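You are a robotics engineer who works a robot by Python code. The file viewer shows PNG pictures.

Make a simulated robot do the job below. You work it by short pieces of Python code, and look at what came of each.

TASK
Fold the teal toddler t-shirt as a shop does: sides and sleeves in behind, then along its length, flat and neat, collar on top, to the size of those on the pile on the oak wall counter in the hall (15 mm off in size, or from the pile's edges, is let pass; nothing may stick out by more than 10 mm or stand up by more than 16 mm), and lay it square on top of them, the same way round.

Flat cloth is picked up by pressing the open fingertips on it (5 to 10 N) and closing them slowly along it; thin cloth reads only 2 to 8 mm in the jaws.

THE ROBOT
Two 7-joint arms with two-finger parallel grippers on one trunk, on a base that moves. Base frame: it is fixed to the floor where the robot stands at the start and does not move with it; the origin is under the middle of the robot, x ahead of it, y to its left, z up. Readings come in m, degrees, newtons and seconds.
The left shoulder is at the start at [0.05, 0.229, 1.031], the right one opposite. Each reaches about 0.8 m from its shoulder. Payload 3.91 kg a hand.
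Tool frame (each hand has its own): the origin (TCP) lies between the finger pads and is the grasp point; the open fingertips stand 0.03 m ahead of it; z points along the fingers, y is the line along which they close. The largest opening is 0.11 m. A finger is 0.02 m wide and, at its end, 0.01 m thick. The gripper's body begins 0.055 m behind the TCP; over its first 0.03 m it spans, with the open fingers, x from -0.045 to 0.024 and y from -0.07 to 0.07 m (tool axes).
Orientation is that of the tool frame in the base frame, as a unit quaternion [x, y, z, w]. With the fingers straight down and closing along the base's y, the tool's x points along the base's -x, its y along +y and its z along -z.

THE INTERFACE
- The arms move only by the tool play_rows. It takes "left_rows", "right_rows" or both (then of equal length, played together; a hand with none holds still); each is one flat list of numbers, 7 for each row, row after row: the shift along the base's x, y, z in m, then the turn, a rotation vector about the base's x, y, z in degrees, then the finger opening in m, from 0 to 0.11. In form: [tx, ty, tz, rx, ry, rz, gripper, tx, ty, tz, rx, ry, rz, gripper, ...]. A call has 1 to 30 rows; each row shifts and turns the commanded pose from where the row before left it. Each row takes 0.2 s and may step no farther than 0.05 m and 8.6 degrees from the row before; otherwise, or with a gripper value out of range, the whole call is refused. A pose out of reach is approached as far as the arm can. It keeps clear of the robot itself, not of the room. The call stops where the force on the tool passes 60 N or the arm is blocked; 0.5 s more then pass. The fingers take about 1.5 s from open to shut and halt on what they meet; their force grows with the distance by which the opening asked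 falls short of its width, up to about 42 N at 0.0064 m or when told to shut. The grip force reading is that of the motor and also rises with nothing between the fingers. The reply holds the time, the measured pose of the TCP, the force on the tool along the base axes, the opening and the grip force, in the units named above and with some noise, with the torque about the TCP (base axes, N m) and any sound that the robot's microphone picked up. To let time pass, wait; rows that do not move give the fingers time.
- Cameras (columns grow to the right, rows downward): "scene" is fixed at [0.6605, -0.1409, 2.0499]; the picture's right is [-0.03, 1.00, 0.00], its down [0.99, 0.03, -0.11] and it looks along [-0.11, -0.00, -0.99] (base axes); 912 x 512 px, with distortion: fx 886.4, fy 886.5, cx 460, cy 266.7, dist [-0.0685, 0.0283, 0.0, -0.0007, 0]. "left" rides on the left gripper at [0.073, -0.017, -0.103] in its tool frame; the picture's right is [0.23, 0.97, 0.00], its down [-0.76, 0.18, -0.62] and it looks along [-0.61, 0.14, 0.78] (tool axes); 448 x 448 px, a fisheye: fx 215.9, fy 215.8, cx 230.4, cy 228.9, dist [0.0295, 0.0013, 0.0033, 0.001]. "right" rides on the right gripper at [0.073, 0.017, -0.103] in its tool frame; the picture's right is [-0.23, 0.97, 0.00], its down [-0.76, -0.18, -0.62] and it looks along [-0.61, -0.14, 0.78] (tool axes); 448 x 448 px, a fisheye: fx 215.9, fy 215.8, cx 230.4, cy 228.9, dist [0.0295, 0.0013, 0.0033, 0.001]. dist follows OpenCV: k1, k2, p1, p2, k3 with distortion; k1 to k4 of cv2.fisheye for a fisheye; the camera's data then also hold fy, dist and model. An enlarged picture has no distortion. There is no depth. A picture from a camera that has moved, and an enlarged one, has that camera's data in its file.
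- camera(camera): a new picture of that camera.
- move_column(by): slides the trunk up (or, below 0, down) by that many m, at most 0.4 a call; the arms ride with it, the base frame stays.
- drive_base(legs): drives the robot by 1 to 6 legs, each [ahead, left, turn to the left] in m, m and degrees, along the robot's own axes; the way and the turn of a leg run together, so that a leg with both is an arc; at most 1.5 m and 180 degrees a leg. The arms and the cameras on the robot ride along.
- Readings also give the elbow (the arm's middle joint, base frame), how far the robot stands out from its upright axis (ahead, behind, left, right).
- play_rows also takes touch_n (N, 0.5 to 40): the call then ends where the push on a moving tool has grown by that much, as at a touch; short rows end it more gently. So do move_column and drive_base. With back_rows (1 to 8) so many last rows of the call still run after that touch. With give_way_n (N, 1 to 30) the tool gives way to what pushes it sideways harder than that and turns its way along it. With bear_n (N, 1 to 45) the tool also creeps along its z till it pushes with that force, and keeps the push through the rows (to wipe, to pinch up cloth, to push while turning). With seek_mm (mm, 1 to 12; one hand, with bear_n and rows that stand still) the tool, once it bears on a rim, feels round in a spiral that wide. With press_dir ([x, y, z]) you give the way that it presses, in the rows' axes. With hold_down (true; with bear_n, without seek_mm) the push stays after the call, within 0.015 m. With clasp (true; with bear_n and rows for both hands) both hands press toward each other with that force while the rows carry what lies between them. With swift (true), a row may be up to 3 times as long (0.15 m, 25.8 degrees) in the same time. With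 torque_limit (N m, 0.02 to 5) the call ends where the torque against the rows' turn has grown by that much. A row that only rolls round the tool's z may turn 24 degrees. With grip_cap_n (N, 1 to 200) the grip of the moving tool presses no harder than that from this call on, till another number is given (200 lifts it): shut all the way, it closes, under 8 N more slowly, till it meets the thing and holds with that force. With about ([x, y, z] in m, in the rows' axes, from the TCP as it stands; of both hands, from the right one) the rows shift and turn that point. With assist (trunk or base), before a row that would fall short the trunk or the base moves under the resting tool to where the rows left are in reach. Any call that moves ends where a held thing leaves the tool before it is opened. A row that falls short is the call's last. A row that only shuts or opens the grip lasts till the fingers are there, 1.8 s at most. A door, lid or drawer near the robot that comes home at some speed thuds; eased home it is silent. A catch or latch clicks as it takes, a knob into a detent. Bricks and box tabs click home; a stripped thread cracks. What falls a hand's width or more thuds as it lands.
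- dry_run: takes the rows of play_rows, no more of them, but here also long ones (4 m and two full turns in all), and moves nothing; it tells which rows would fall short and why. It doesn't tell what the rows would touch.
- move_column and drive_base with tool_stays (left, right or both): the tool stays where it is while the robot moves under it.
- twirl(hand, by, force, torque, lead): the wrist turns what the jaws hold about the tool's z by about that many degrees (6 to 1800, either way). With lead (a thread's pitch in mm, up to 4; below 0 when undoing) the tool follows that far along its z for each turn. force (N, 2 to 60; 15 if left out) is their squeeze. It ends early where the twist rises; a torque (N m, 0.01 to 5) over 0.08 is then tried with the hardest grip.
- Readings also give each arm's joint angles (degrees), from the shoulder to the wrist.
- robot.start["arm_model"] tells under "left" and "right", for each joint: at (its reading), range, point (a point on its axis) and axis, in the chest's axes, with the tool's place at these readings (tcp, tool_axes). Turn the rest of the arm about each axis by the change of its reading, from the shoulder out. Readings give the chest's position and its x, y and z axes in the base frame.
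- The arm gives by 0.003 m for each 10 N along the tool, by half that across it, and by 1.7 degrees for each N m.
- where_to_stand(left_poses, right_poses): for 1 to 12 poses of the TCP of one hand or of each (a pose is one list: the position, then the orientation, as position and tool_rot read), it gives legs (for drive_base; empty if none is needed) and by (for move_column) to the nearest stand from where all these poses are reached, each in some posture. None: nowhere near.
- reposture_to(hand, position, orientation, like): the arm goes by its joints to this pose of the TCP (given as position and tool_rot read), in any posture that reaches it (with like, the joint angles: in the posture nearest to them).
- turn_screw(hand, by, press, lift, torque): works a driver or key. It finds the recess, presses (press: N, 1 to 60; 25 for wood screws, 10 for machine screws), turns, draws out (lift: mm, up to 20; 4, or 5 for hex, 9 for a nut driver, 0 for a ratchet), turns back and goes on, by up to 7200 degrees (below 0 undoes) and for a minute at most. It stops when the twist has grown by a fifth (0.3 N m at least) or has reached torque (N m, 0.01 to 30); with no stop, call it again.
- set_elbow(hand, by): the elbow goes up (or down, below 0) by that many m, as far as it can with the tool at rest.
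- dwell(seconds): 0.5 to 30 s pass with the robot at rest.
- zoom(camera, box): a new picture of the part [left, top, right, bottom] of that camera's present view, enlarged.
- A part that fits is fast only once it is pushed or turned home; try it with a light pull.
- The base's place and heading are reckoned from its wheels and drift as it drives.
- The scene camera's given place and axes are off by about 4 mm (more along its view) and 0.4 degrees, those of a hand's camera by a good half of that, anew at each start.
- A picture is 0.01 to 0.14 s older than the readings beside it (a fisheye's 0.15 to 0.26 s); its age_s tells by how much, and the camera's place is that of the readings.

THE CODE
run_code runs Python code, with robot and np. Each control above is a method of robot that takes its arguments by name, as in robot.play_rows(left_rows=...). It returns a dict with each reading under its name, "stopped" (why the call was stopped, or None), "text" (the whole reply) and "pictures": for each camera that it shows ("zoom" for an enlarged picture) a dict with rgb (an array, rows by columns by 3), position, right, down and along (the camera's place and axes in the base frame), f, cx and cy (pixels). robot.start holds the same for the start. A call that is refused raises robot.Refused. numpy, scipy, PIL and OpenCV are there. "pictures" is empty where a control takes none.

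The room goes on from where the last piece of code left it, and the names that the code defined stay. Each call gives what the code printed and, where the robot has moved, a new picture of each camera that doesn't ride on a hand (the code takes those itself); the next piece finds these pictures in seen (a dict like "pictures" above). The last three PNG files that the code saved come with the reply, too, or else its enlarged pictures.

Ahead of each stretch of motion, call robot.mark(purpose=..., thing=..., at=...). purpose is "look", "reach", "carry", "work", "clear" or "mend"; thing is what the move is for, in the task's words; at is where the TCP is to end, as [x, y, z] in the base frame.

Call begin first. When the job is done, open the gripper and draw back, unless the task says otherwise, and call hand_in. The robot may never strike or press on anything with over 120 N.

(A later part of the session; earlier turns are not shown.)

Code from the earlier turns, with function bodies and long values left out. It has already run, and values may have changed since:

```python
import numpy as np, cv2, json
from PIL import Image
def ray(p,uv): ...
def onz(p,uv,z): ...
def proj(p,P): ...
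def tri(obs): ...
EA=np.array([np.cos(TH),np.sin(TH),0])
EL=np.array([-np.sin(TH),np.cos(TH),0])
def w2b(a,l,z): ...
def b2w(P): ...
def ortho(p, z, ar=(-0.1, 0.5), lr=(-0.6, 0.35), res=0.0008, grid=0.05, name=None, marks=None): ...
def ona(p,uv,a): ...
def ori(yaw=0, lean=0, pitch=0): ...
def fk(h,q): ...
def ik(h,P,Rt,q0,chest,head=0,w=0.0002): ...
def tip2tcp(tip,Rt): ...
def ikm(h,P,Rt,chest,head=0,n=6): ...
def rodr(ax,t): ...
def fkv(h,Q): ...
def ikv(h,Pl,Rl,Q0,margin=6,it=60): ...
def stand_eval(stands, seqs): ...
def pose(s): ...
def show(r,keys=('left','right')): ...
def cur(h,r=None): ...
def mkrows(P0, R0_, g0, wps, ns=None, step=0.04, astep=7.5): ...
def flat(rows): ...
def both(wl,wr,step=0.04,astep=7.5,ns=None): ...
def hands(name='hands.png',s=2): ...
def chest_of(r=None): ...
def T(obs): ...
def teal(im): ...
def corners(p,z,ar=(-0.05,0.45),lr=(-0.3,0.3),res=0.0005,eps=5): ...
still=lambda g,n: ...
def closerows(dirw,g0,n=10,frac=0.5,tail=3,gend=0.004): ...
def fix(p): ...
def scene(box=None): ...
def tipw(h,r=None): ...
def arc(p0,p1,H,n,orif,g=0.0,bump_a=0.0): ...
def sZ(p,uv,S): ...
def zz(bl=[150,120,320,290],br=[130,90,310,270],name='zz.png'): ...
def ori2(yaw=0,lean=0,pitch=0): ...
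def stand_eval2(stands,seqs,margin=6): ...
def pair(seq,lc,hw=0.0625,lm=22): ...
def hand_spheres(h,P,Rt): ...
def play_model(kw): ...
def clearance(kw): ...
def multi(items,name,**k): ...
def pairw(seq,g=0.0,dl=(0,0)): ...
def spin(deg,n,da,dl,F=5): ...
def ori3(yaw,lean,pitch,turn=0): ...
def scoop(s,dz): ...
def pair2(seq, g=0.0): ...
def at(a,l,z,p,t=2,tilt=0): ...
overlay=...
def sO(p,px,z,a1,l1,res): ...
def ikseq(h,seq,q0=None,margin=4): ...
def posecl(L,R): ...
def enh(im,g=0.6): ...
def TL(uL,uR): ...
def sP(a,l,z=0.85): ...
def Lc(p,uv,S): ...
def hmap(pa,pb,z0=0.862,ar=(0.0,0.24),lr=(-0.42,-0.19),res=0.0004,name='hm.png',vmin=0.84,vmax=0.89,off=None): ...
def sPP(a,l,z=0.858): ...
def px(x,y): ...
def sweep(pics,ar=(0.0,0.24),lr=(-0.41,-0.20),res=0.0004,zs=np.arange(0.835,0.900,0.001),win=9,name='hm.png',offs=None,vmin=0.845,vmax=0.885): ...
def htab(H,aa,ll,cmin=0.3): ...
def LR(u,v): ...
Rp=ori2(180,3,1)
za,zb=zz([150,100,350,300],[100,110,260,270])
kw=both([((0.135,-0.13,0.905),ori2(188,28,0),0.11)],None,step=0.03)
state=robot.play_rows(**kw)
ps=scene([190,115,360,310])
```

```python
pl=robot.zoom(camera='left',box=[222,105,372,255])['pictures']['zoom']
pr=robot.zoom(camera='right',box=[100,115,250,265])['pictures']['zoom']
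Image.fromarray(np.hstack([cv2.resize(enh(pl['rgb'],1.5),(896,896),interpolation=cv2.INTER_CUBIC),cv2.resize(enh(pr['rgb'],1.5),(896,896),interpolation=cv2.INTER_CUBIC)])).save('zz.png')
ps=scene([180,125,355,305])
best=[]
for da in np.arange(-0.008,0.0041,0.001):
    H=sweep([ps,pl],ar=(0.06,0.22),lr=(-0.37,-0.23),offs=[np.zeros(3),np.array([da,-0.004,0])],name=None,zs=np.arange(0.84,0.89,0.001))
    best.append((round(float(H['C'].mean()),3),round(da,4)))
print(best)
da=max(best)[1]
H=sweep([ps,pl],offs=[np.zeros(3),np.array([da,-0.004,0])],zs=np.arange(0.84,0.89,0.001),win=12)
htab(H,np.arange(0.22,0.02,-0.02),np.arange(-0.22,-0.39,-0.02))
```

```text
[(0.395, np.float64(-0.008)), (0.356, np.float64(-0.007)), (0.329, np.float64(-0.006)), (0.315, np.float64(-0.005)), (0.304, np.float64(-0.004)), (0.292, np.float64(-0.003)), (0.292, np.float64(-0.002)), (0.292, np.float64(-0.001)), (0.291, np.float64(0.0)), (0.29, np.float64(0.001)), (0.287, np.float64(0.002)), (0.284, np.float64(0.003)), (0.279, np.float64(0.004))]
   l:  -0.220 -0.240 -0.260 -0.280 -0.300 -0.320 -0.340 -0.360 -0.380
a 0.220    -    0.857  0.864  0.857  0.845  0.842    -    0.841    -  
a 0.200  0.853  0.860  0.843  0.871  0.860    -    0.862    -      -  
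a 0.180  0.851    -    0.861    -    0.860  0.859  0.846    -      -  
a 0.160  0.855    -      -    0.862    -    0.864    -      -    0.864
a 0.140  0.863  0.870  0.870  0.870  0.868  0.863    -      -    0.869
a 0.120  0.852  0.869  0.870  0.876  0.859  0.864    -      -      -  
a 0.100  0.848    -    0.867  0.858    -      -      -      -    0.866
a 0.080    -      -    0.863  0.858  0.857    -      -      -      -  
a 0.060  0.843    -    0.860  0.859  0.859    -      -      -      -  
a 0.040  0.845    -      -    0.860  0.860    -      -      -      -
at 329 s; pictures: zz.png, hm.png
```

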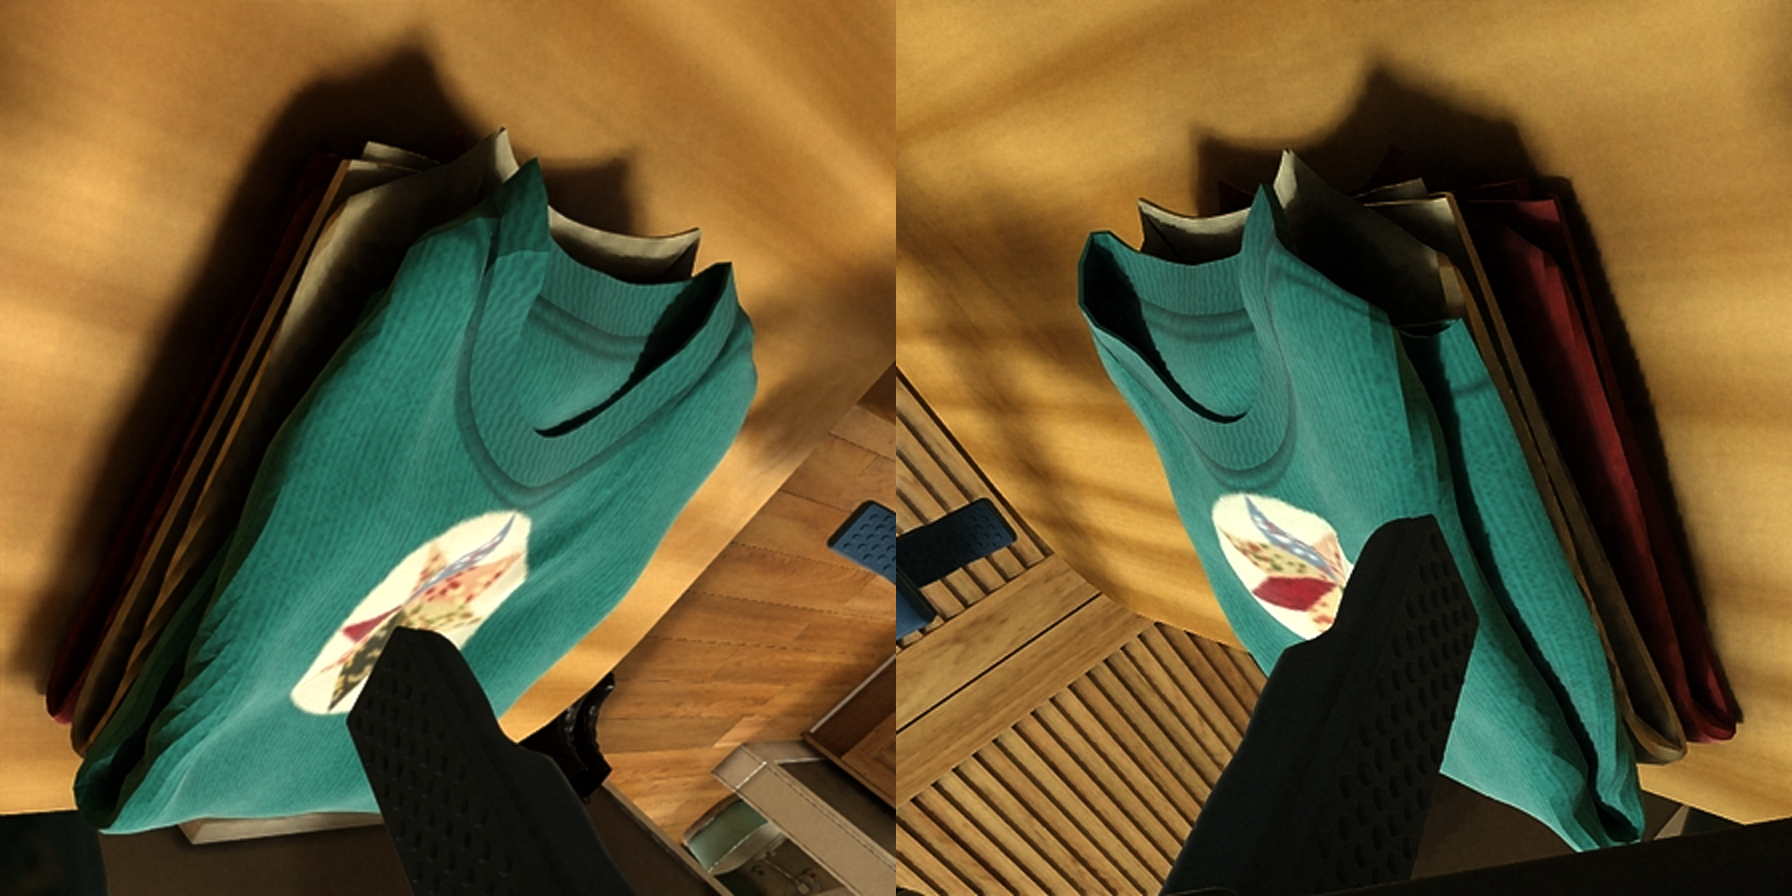

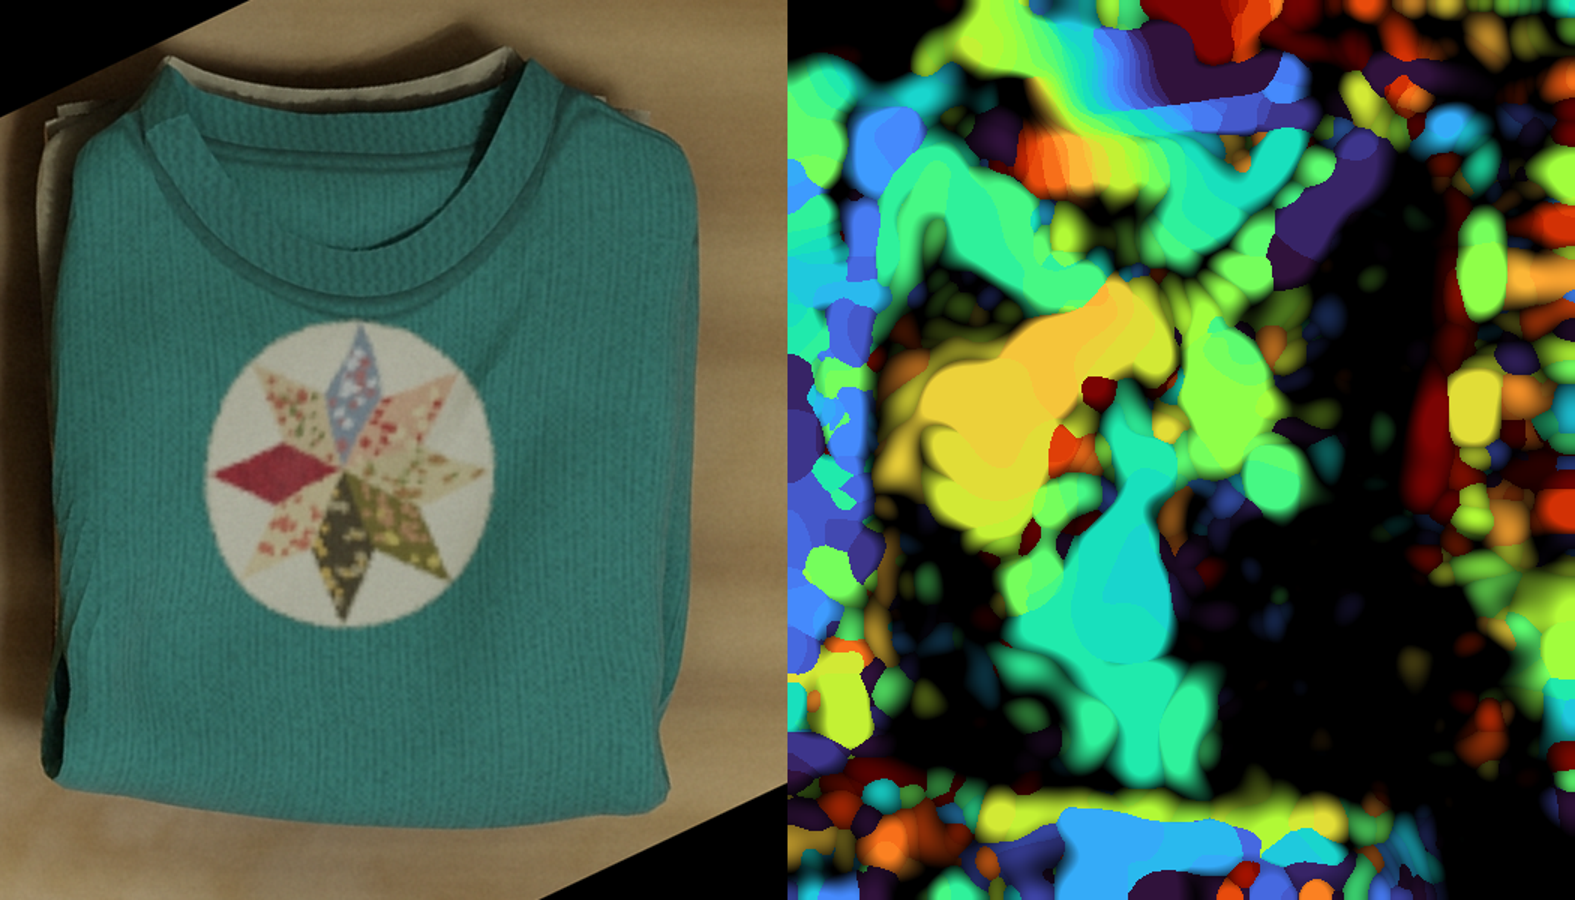

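```python
res_={}
for nm,p_,dl,rng,lr_ in [('L',pl,-0.004,np.arange(-0.013,-0.0059,0.0005),(-0.33,-0.23)),('R',pr,-0.004,np.arange(-0.006,0.0061,0.0005),(-0.37,-0.25))]:
    best=[]
    for da in rng:
        H=sweep([ps,p_],ar=(0.10,0.20),lr=lr_,offs=[np.zeros(3),np.array([da,dl,0])],name=None,zs=np.arange(0.84,0.89,0.001))
        best.append((round(float(H['C'].mean()),3),round(float(da),4)))
    print(nm,sorted(best)[-4:])
    da=max(best)[1]
    H=sweep([ps,p_],offs=[np.zeros(3),np.array([da,dl,0])],zs=np.arange(0.835,0.89,0.0005),win=10,name='hm%s.png'%nm,vmin=0.845,vmax=0.885)
    res_[nm]=(H,da)
    htab(H,np.arange(0.22,0.02,-0.02),np.arange(-0.22,-0.39,-0.02))
```

```text
L [(0.474, -0.008), (0.498, -0.0095), (0.506, -0.0085), (0.517, -0.009)]
   l:  -0.220 -0.240 -0.260 -0.280 -0.300 -0.320 -0.340 -0.360 -0.380
a 0.220  0.855  0.855  0.870  0.855  0.840  0.840  0.838  0.846  0.836
a 0.200  0.836  0.861  0.878  0.865  0.858  0.853  0.862  0.846  0.858
a 0.180  0.850  0.861  0.861  0.860  0.860  0.858  0.845    -    0.863
a 0.160  0.855    -    0.863  0.869  0.866  0.863  0.865    -    0.883
a 0.140  0.851  0.872  0.870  0.888  0.867  0.863    -      -    0.869
a 0.120  0.836    -    0.869  0.874  0.859  0.863    -      -    0.868
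a 0.100  0.838    -    0.866  0.858  0.881    -      -    0.872  0.866
a 0.080  0.838    -    0.863  0.856  0.857    -      -      -    0.863
a 0.060  0.842    -      -      -    0.859    -      -      -      -  
a 0.040  0.844    -      -      -      -      -      -      -      -  
R [(0.359, 0.0), (0.364, 0.0015), (0.371, 0.0005), (0.372, 0.001)]
   l:  -0.220 -0.240 -0.260 -0.280 -0.300 -0.320 -0.340 -0.360 -0.380
a 0.220  0.853  0.844  0.847  0.858  0.835  0.882  0.841  0.880    -  
a 0.200  0.877  0.858    -    0.844  0.853  0.855  0.883    -    0.835
a 0.180  0.854    -    0.851    -    0.860  0.889  0.859    -      -  
a 0.160  0.845    -      -    0.868  0.865  0.860  0.839    -      -  
a 0.140    -      -    0.868  0.867  0.862  0.861  0.839    -    0.866
a 0.120  0.842    -    0.868  0.861  0.874    -    0.835    -    0.863
a 0.100  0.855    -    0.865  0.853  0.858  0.871  0.835    -    0.857
a 0.080    -      -      -      -    0.870  0.855    -      -    0.856
a 0.060    -      -      -      -      -      -      -      -    0.859
a 0.040    -      -      -      -      -      -      -      -    0.854
at 329 s; pictures: hmL.png, hmR.png
```

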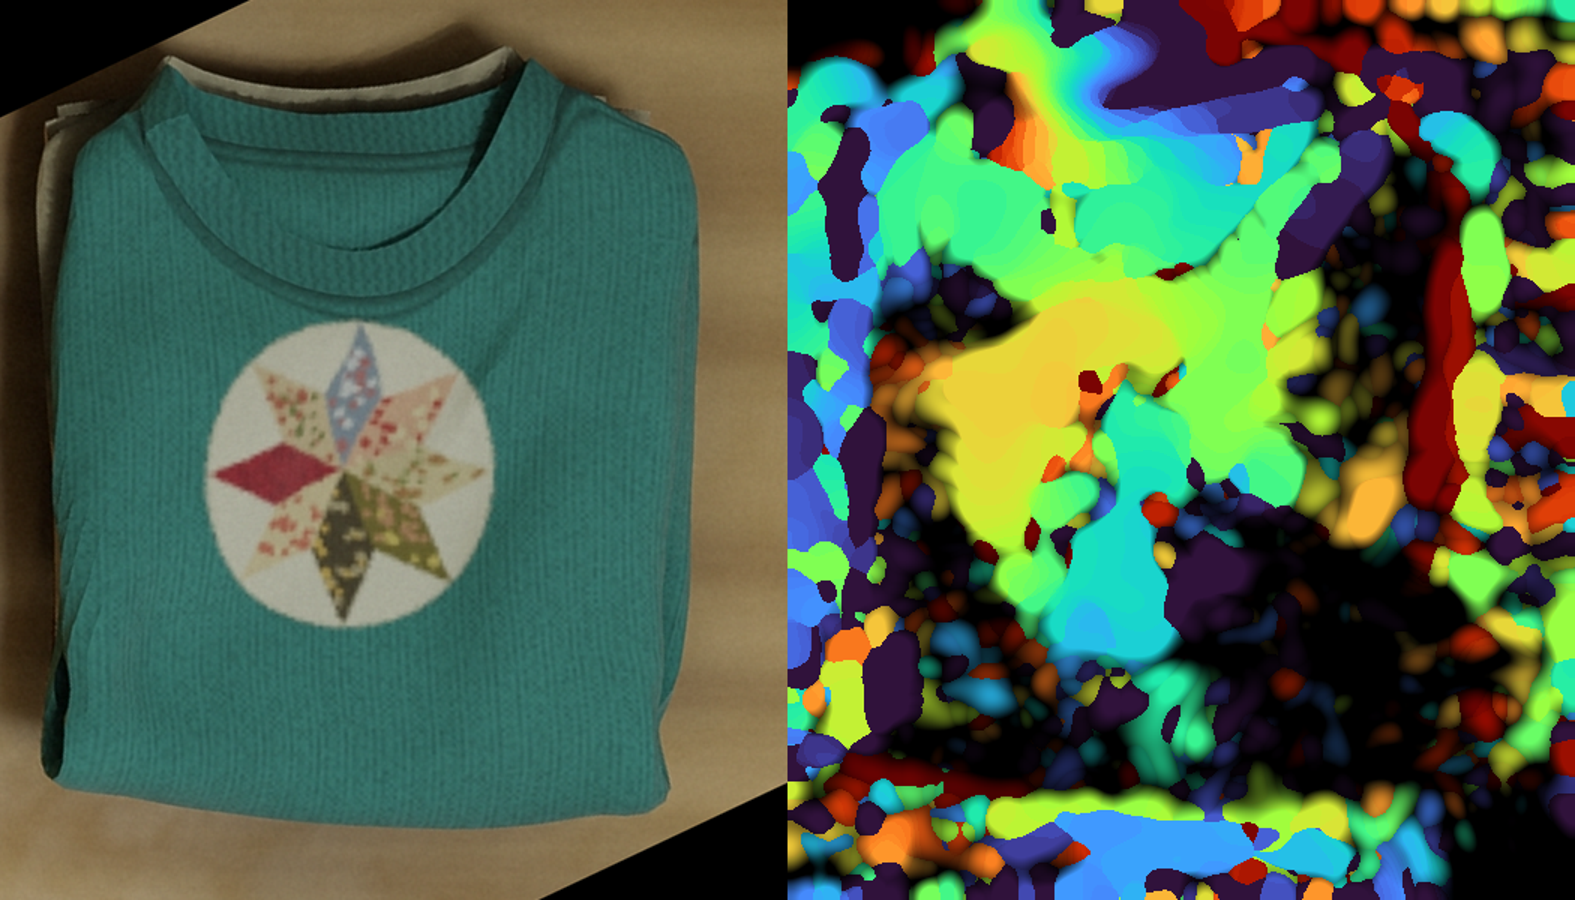

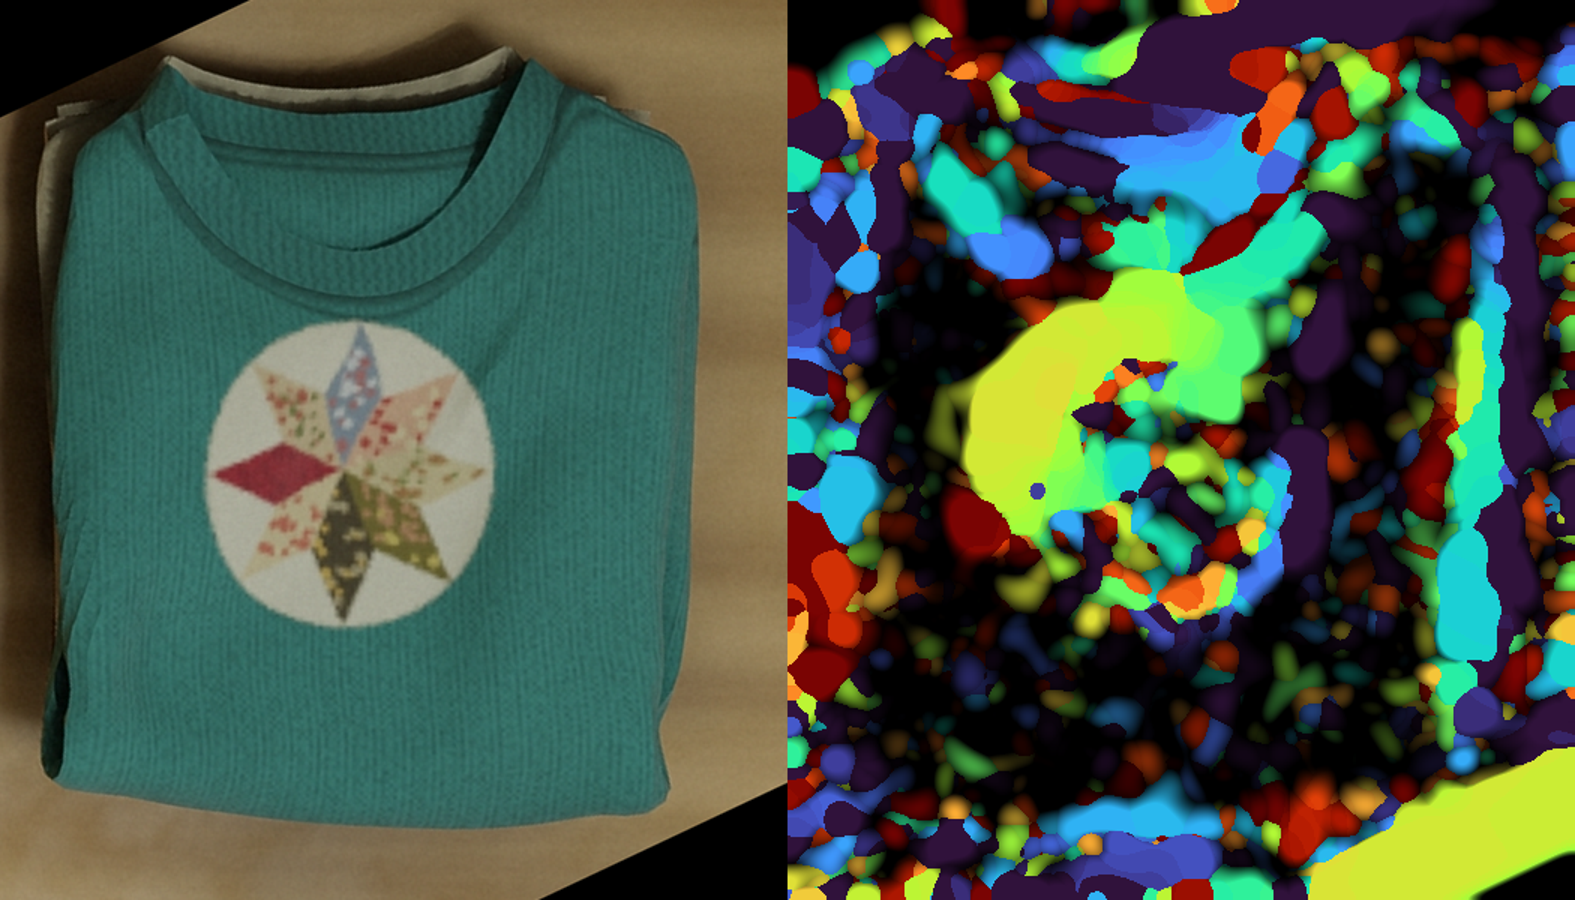

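```python
def ray(p,uv):
    d=np.array(p['along'])+np.array(p['right'])*(uv[0]-p['cx'])/p['f']+np.array(p['down'])*(uv[1]-p['cy'])/p['f']
    o=b2w(np.array(p['position'])); return o,np.array([d@EA,d@EL,d[2]])
def onl(p,uv,l_):
    o,d=ray(p,uv); t=(l_-o[1])/d[1]; return o+t*d
print('cams',b2w(np.array(pl['position'])),b2w(np.array(pr['position'])))
print('right ridge seen from left')
for uv in [(752,330),(757,380),(742,425),(720,460),(680,520),(655,560),(615,610),(570,655),(520,700)]:
    print(uv,[np.round(onl(pl,(uv[0]/2,uv[1]/2),x-0.004),3).tolist() for x in(-0.35,-0.365,-0.375)])
print('left ridge seen from right')
for uv in [(1080,265),(1080,305),(1100,360),(1130,400),(1160,455),(1175,520),(1210,580),(1240,640),(1265,675),(1445,775),(1510,810),(1575,850)]:
    print(uv,[np.round(onl(pr,((uv[0]-896)/2,uv[1]/2),x-0.004),3).tolist() for x in(-0.235,-0.25,-0.265,-0.35,-0.365)])
for n,u,v in [('teal L tip',(535,157),(1100,232)),('teal R tip',(730,263),(1262,184)),('cream L',(503,127),(1141,199)),('cream R',(698,229),(1287,150)),('red point',(341,630),(1253,594)),('blue point',(515,512),(1245,495))]:
    print(n,LR(u,v))
Image.fromarray(enh(ps['rgb'],1.4)).save('s.png')
```

```text
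cams [ 0.2054 -0.042   1.0097] [ 0.2452 -0.5902  0.9765]
right ridge seen from left
(752, 330) [[0.203, -0.354, 0.862], [0.203, -0.369, 0.855], [0.203, -0.379, 0.85]]
(757, 380) [[0.194, -0.354, 0.872], [0.193, -0.369, 0.865], [0.193, -0.379, 0.861]]
(742, 425) [[0.183, -0.354, 0.877], [0.182, -0.369, 0.87], [0.182, -0.379, 0.866]]
(720, 460) [[0.174, -0.354, 0.878], [0.172, -0.369, 0.872], [0.171, -0.379, 0.868]]
(680, 520) [[0.156, -0.354, 0.881], [0.154, -0.369, 0.875], [0.152, -0.379, 0.87]]
(655, 560) [[0.144, -0.354, 0.883], [0.141, -0.369, 0.877], [0.139, -0.379, 0.873]]
(615, 610) [[0.127, -0.354, 0.883], [0.123, -0.369, 0.877], [0.121, -0.379, 0.873]]
(570, 655) [[0.109, -0.354, 0.882], [0.104, -0.369, 0.876], [0.101, -0.379, 0.872]]
(520, 700) [[0.088, -0.354, 0.879], [0.082, -0.369, 0.873], [0.078, -0.379, 0.868]]
left ridge seen from right
(1080, 265) [[0.217, -0.239, 0.848], [0.218, -0.254, 0.854], [0.219, -0.269, 0.859], [0.226, -0.354, 0.89], [0.227, -0.369, 0.896]]
(1080, 305) [[0.208, -0.239, 0.855], [0.209, -0.254, 0.86], [0.211, -0.269, 0.865], [0.22, -0.354, 0.895], [0.222, -0.369, 0.9]]
(1100, 360) [[0.193, -0.239, 0.859], [0.195, -0.254, 0.864], [0.197, -0.269, 0.869], [0.21, -0.354, 0.898], [0.212, -0.369, 0.903]]
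(1130, 400) [[0.179, -0.239, 0.858], [0.182, -0.254, 0.863], [0.185, -0.269, 0.869], [0.201, -0.354, 0.897], [0.204, -0.369, 0.902]]
(1160, 455) [[0.161, -0.239, 0.861], [0.165, -0.254, 0.865], [0.168, -0.269, 0.87], [0.189, -0.354, 0.898], [0.192, -0.369, 0.903]]
(1175, 520) [[0.142, -0.239, 0.869], [0.147, -0.254, 0.873], [0.151, -0.269, 0.878], [0.176, -0.354, 0.904], [0.18, -0.369, 0.909]]
(1210, 580) [[0.12, -0.239, 0.871], [0.125, -0.254, 0.875], [0.13, -0.269, 0.88], [0.161, -0.354, 0.905], [0.166, -0.369, 0.91]]
(1240, 640) [[0.097, -0.239, 0.874], [0.103, -0.254, 0.879], [0.109, -0.269, 0.883], [0.145, -0.354, 0.908], [0.152, -0.369, 0.912]]
(1265, 675) [[0.081, -0.239, 0.874], [0.088, -0.254, 0.879], [0.095, -0.269, 0.883], [0.135, -0.354, 0.908], [0.142, -0.369, 0.912]]
(1445, 775) [[-0.004, -0.239, 0.838], [0.006, -0.254, 0.844], [0.017, -0.269, 0.85], [0.077, -0.354, 0.883], [0.088, -0.369, 0.889]]
(1510, 810) [[-0.043, -0.239, 0.821], [-0.03, -0.254, 0.828], [-0.018, -0.269, 0.835], [0.052, -0.354, 0.872], [0.064, -0.369, 0.879]]
(1575, 850) [[-0.089, -0.239, 0.803], [-0.075, -0.254, 0.811], [-0.061, -0.269, 0.818], [0.02, -0.354, 0.86], [0.035, -0.369, 0.867]]
teal L tip (array([ 0.3947, -0.4167,  1.5014]), [array([-1864.3,  -193.9]), array([1361.4, -188.4])])
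teal R tip (array([ 0.3947, -0.4167,  1.5014]), [array([-1961.8,  -246.9]), array([1280.4, -164.4])])
cream L (array([ 0.3947, -0.4167,  1.5014]), [array([-1848.3,  -178.9]), array([1340.9, -171.9])])
cream R (array([ 0.3947, -0.4167,  1.5014]), [array([-1945.8,  -229.9]), array([1267.9, -147.4])])
red point (array([ 0.3947, -0.4167,  1.5014]), [array([-1767.3,  -430.4]), array([1284.9, -369.4])])
blue point (array([ 0.3947, -0.4167,  1.5014]), [array([-1854.3,  -371.4]), array([1288.9, -319.9])])
at 329 s; pictures: s.png
```

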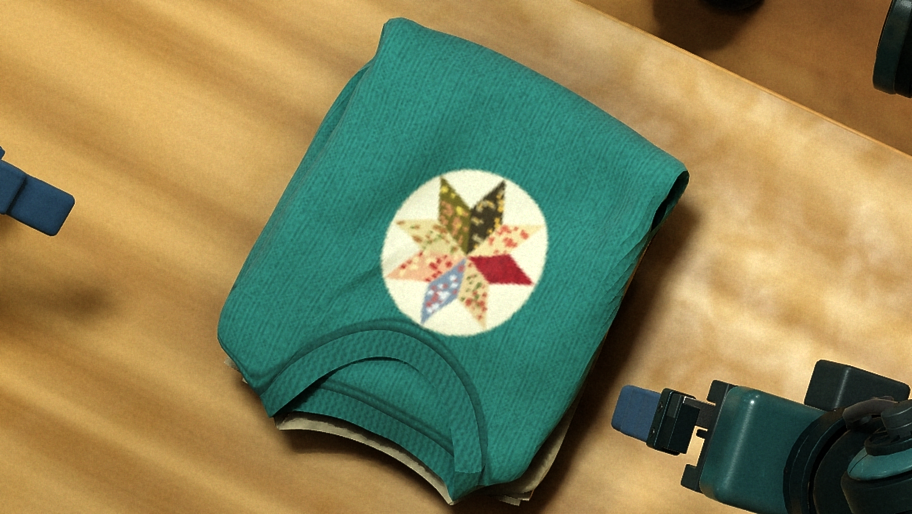

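```python
pl_before=pl; pr_before=pr; ps_before=ps
Rr=ori2(-90,0,0)
w=[((0.145,-0.425,0.915),ori2(-140,-19,0),0.09),((0.120,-0.362,0.895),Rr,0.04),((0.120,-0.362,0.853),Rr,0.04)]
kw=both(None,w,step=0.03)
print(robot.dry_run(**kw)['text'][:300]); print(clearance(kw))
w2=[((0.145,-0.425,0.915),ori2(-228,-19,0),0.09),((0.120,-0.362,0.895),ori2(-270,0,0),0.04)]
print(robot.dry_run(**both(None,w2,step=0.03))['text'][:300])
```

```text
every row is in reach
hands 0.104 (row 16), wall 0.166
every row is in reach
at 329 s; pictures: scene
```

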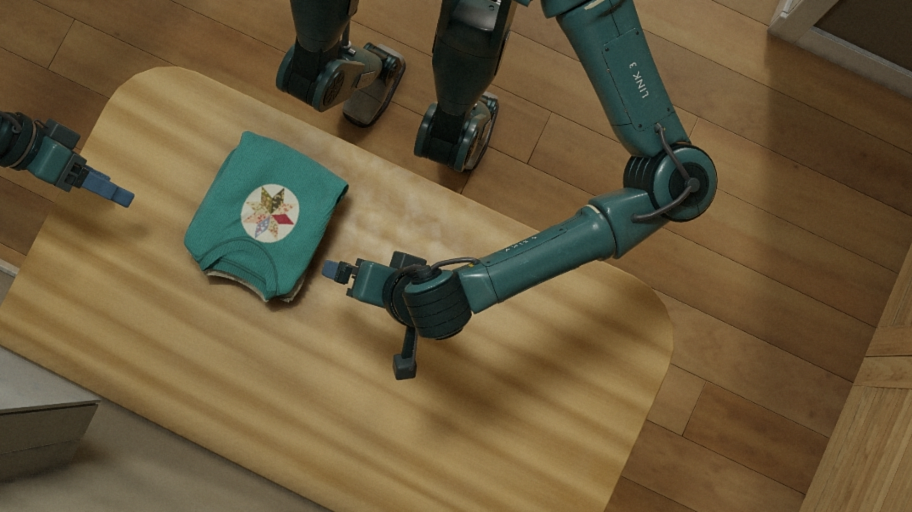

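```python
robot.mark(purpose='reach',thing='teal t-shirt: right side ridge, to pat it flat',at=[float(x) for x in tip2tcp(w2b(0.120,-0.362,0.895),Rr)])
kw=both(None,[w[0]],step=0.03)
state=robot.play_rows(**kw); show(state,('right',))
pm=robot.zoom(camera='right',box=[70,90,290,310])['pictures']['zoom']
Image.fromarray(cv2.resize(enh(pm['rgb'],1.5),(896,896),interpolation=cv2.INTER_CUBIC)).save('zz.png')
print(b2w(np.array(pm['position'])))
```

```text
t 330.6 stopped None base [0.0688, -0.2531, -23.5] chest [0.071, -0.2514, 1.1805]
  right tip [ 0.1449 -0.4246  0.9159] F [0.6, 0.9, 0.1] gap 0.0902 gf 0.1 q [77.1, 44.1, -83.4, 102.0, -89.1, 73.2, 15.9] rv [   8.8   23.5 -138.3]
[ 0.2116 -0.4359  1.0535]
at 331 s; pictures: scene, zz.png
```

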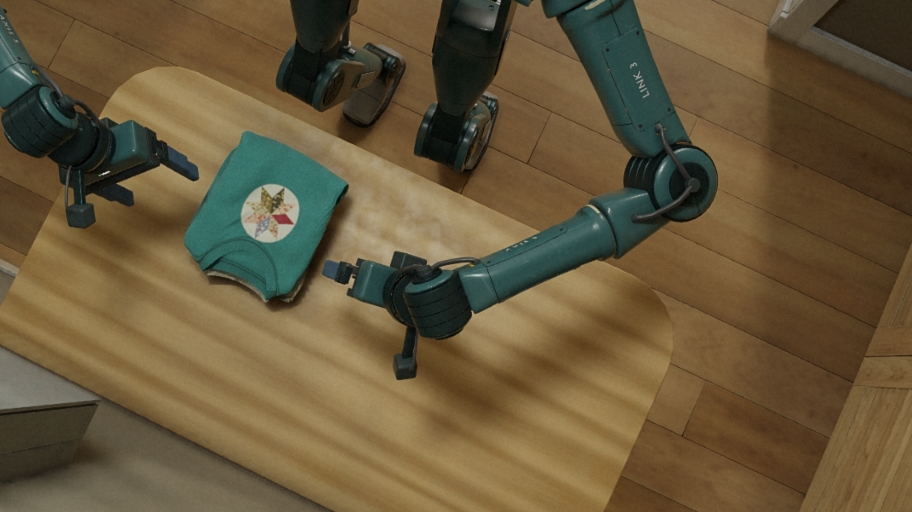

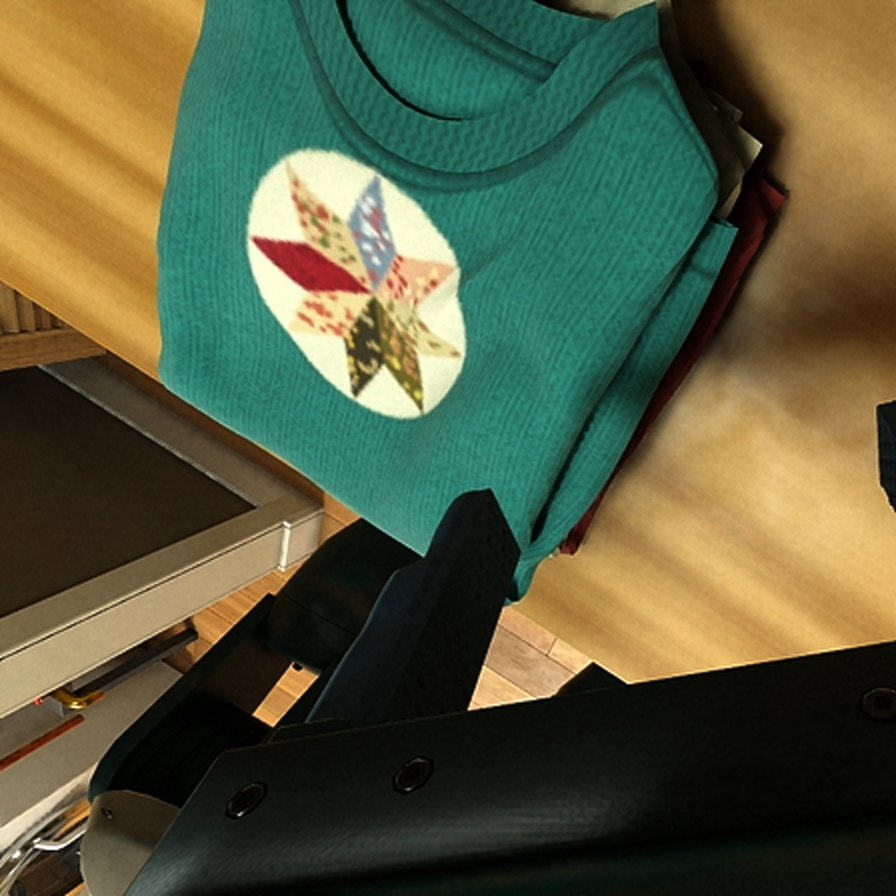

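```python
pmA=robot.zoom(camera='right',box=[100,70,270,240])['pictures']['zoom']
pmB=robot.zoom(camera='right',box=[140,110,250,220])['pictures']['zoom']
ps=scene([180,125,355,305]); psB=scene([180,135,290,265])
def fitsweep(pa,pb,rng,dl=-0.004,ar=(0.05,0.20),lr=(-0.37,-0.25),name='hm.png',win=10):
    best=[]
    for da in rng:
        H=sweep([pa,pb],ar=ar,lr=lr,offs=[np.zeros(3),np.array([da,dl,0])],name=None,zs=np.arange(0.845,0.885,0.001))
        best.append((round(float(H['C'].mean()),3),round(float(da),4)))
    print(sorted(best)[-4:]); da=max(best)[1]
    H=sweep([pa,pb],offs=[np.zeros(3),np.array([da,dl,0])],zs=np.arange(0.835,0.89,0.0005),win=win,name=name)
    htab(H,np.arange(0.22,0.02,-0.015),np.arange(-0.22,-0.39,-0.0125),cmin=0.25)
    return H,da
H,da=fitsweep(ps,pmA,np.arange(-0.005,0.0051,0.0005),win=14)
```

```text
[(0.475, -0.0015), (0.491, -0.0), (0.501, -0.001), (0.502, -0.0005)]
   l:  -0.220 -0.233 -0.245 -0.258 -0.270 -0.283 -0.295 -0.308 -0.320 -0.333 -0.345 -0.358 -0.370 -0.383
a 0.220    -      -      -      -      -      -      -    0.884  0.864  0.864    -      -      -    0.882
a 0.205    -      -      -      -      -    0.861  0.864  0.880  0.885  0.836  0.860  0.861  0.857  0.839
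a 0.190    -      -    0.843  0.860    -    0.862  0.865  0.872    -    0.860  0.861  0.848  0.867    -  
a 0.175  0.870    -    0.843  0.860    -    0.864  0.867  0.857  0.860  0.860    -    0.869  0.869  0.864
a 0.160  0.870    -      -      -    0.866  0.868  0.869  0.864  0.864  0.866  0.868  0.871  0.871  0.871
a 0.145  0.869    -      -    0.869  0.869  0.868  0.869  0.866  0.864  0.866  0.869    -    0.876  0.866
a 0.130  0.870  0.869  0.869  0.869  0.870  0.869  0.863  0.863  0.865  0.865  0.840  0.851  0.868  0.871
a 0.115  0.869  0.869  0.868  0.869  0.867  0.862  0.858  0.859  0.863  0.863  0.836  0.874  0.867  0.871
a 0.100  0.835    -    0.867  0.867  0.862  0.858  0.858  0.858  0.858  0.863  0.853  0.863  0.866  0.872
a 0.085  0.870    -      -      -    0.859  0.858  0.858  0.858  0.858  0.853  0.853  0.863  0.865  0.837
a 0.070  0.873    -    0.861  0.860  0.859  0.857  0.857  0.854  0.850  0.850  0.840    -    0.864  0.842
a 0.055  0.873  0.847    -      -      -    0.869  0.869    -    0.846  0.855    -      -      -    0.854
a 0.040  0.846  0.841    -      -      -    0.860  0.853    -    0.849    -      -      -    0.866  0.852
a 0.025  0.871  0.870  0.867  0.865  0.862    -      -      -      -      -      -      -    0.865    -
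at 331 s; pictures: hm.png
```

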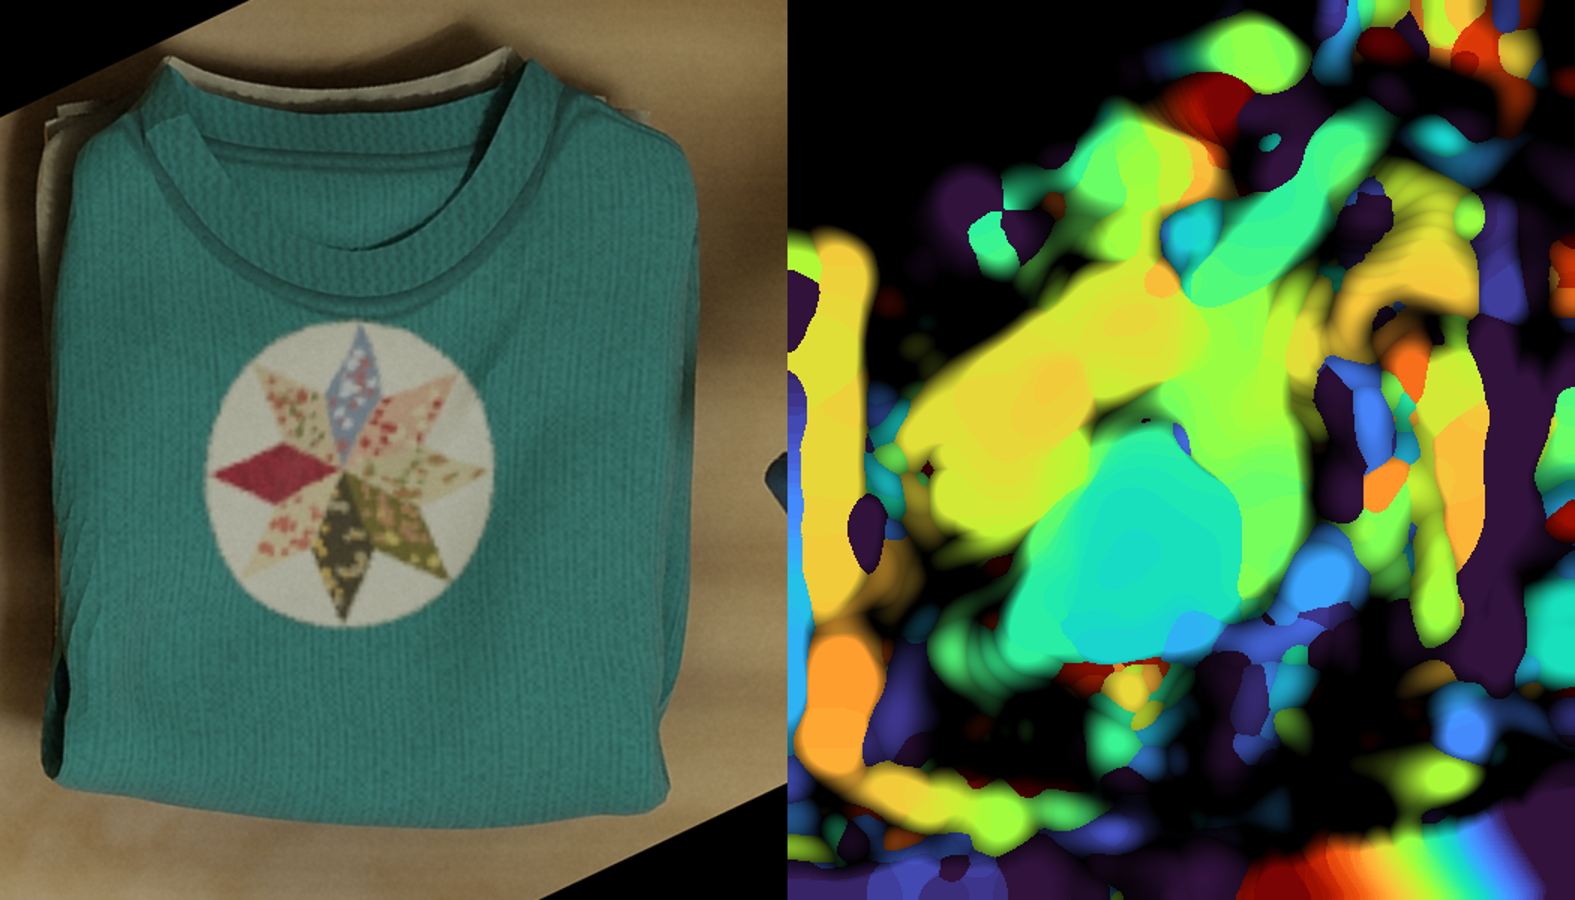

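```python
robot.mark(purpose='work',thing='teal t-shirt: pat the right side flat',at=[float(x) for x in tip2tcp(w2b(0.122,-0.362,0.853),Rr)])
kw=both(None,[((0.122,-0.362,0.890),Rr,0.04),((0.122,-0.362,0.876),Rr,0.04)],step=0.03)
state=robot.play_rows(**kw); show(state,('right',))
kw=both(None,[((0.122,-0.362,0.849),Rr,0.04)],step=0.004)
state=robot.play_rows(touch_n=3.5,**kw); show(state,('right',))
za,zb=zz([222,105,372,255],[110,60,350,300])
```

```text
t 332.8 stopped None base [0.0688, -0.2532, -23.5] chest [0.0709, -0.2516, 1.1805]
  right tip [ 0.1226 -0.3619  0.8755] F [0.5, 0.7, 0.3] gap 0.0406 gf 0.1 q [80.5, 23.3, -93.6, 97.1, -100.0, 84.0, -15.2] rv [  0.1  -0.5 -90.1]
t 335.1 stopped stopped in row 7 (right hand): the force on the tool changed by as much as was asked; the commanded pose now lies on the row's line, as far along as the tool got base [0.0688, -0.2532, -23.5] chest [0.0707, -0.2514, 1.1805]
  right tip [ 0.1219 -0.3618  0.8515] F [0.3, 0.7, 2.6] gap 0.0403 gf 0.1 q [78.2, 22.9, -94.9, 95.4, -101.6, 81.9, -16.0] rv [ -0.3   0.2 -90.1]
at 335 s; pictures: scene, zz.png
```

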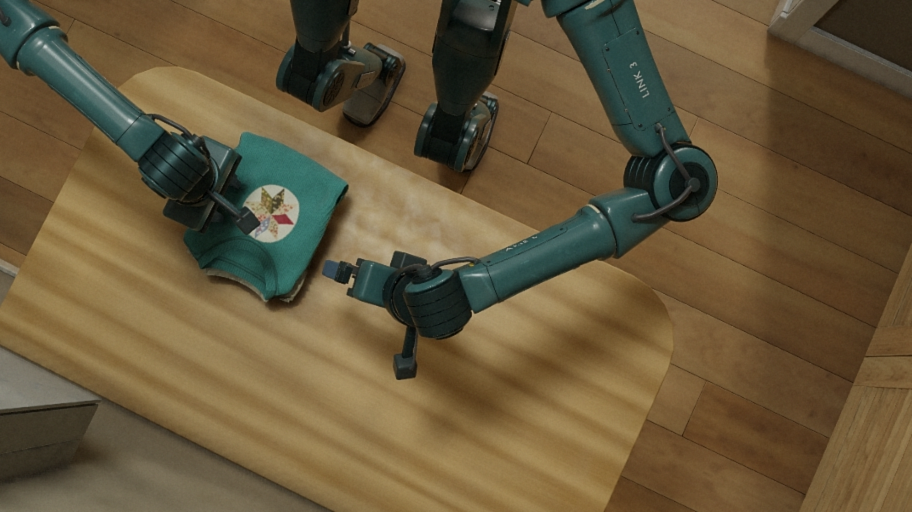

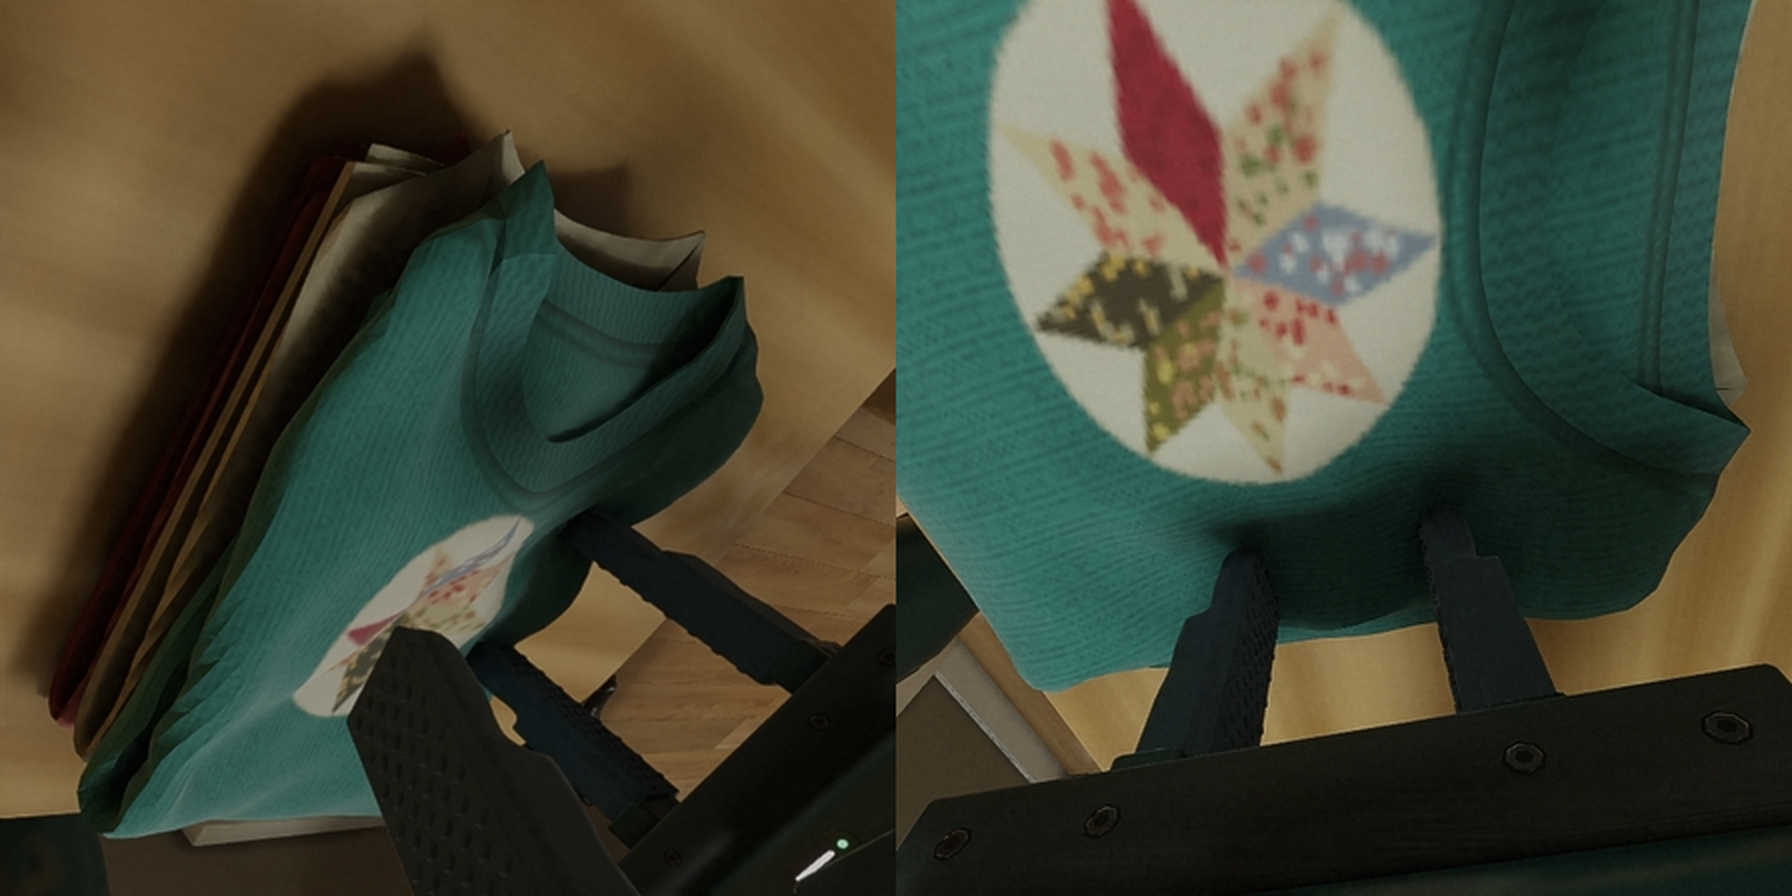

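```python
robot.mark(purpose='clear',thing='teal t-shirt: lift off the right side',at=[float(x) for x in tip2tcp(w2b(0.122,-0.362,0.905),Rr)])
kw=both(None,[((0.122,-0.362,0.864),Rr,0.04),((0.122,-0.362,0.905),Rr,0.04)],ns=[3,2])
state=robot.play_rows(**kw); show(state,('right',))
pl=robot.zoom(camera='left',box=[222,105,372,255])['pictures']['zoom']
Image.fromarray(np.hstack([cv2.resize(enh(x['rgb'],1.5),(896,896),interpolation=cv2.INTER_CUBIC) for x in (pl_before,pl)])).save('zz.png')
```

```text
t 336.4 stopped None base [0.0688, -0.2531, -23.5] chest [0.0709, -0.2514, 1.1805]
  right tip [ 0.1218 -0.3623  0.9047] F [0.4, 0.7, -0.3] gap 0.0406 gf 0.0 q [82.9, 24.2, -91.4, 98.7, -97.3, 86.5, -14.9] rv [  0.2   0.1 -90.1]
at 336 s; pictures: scene, zz.png
```

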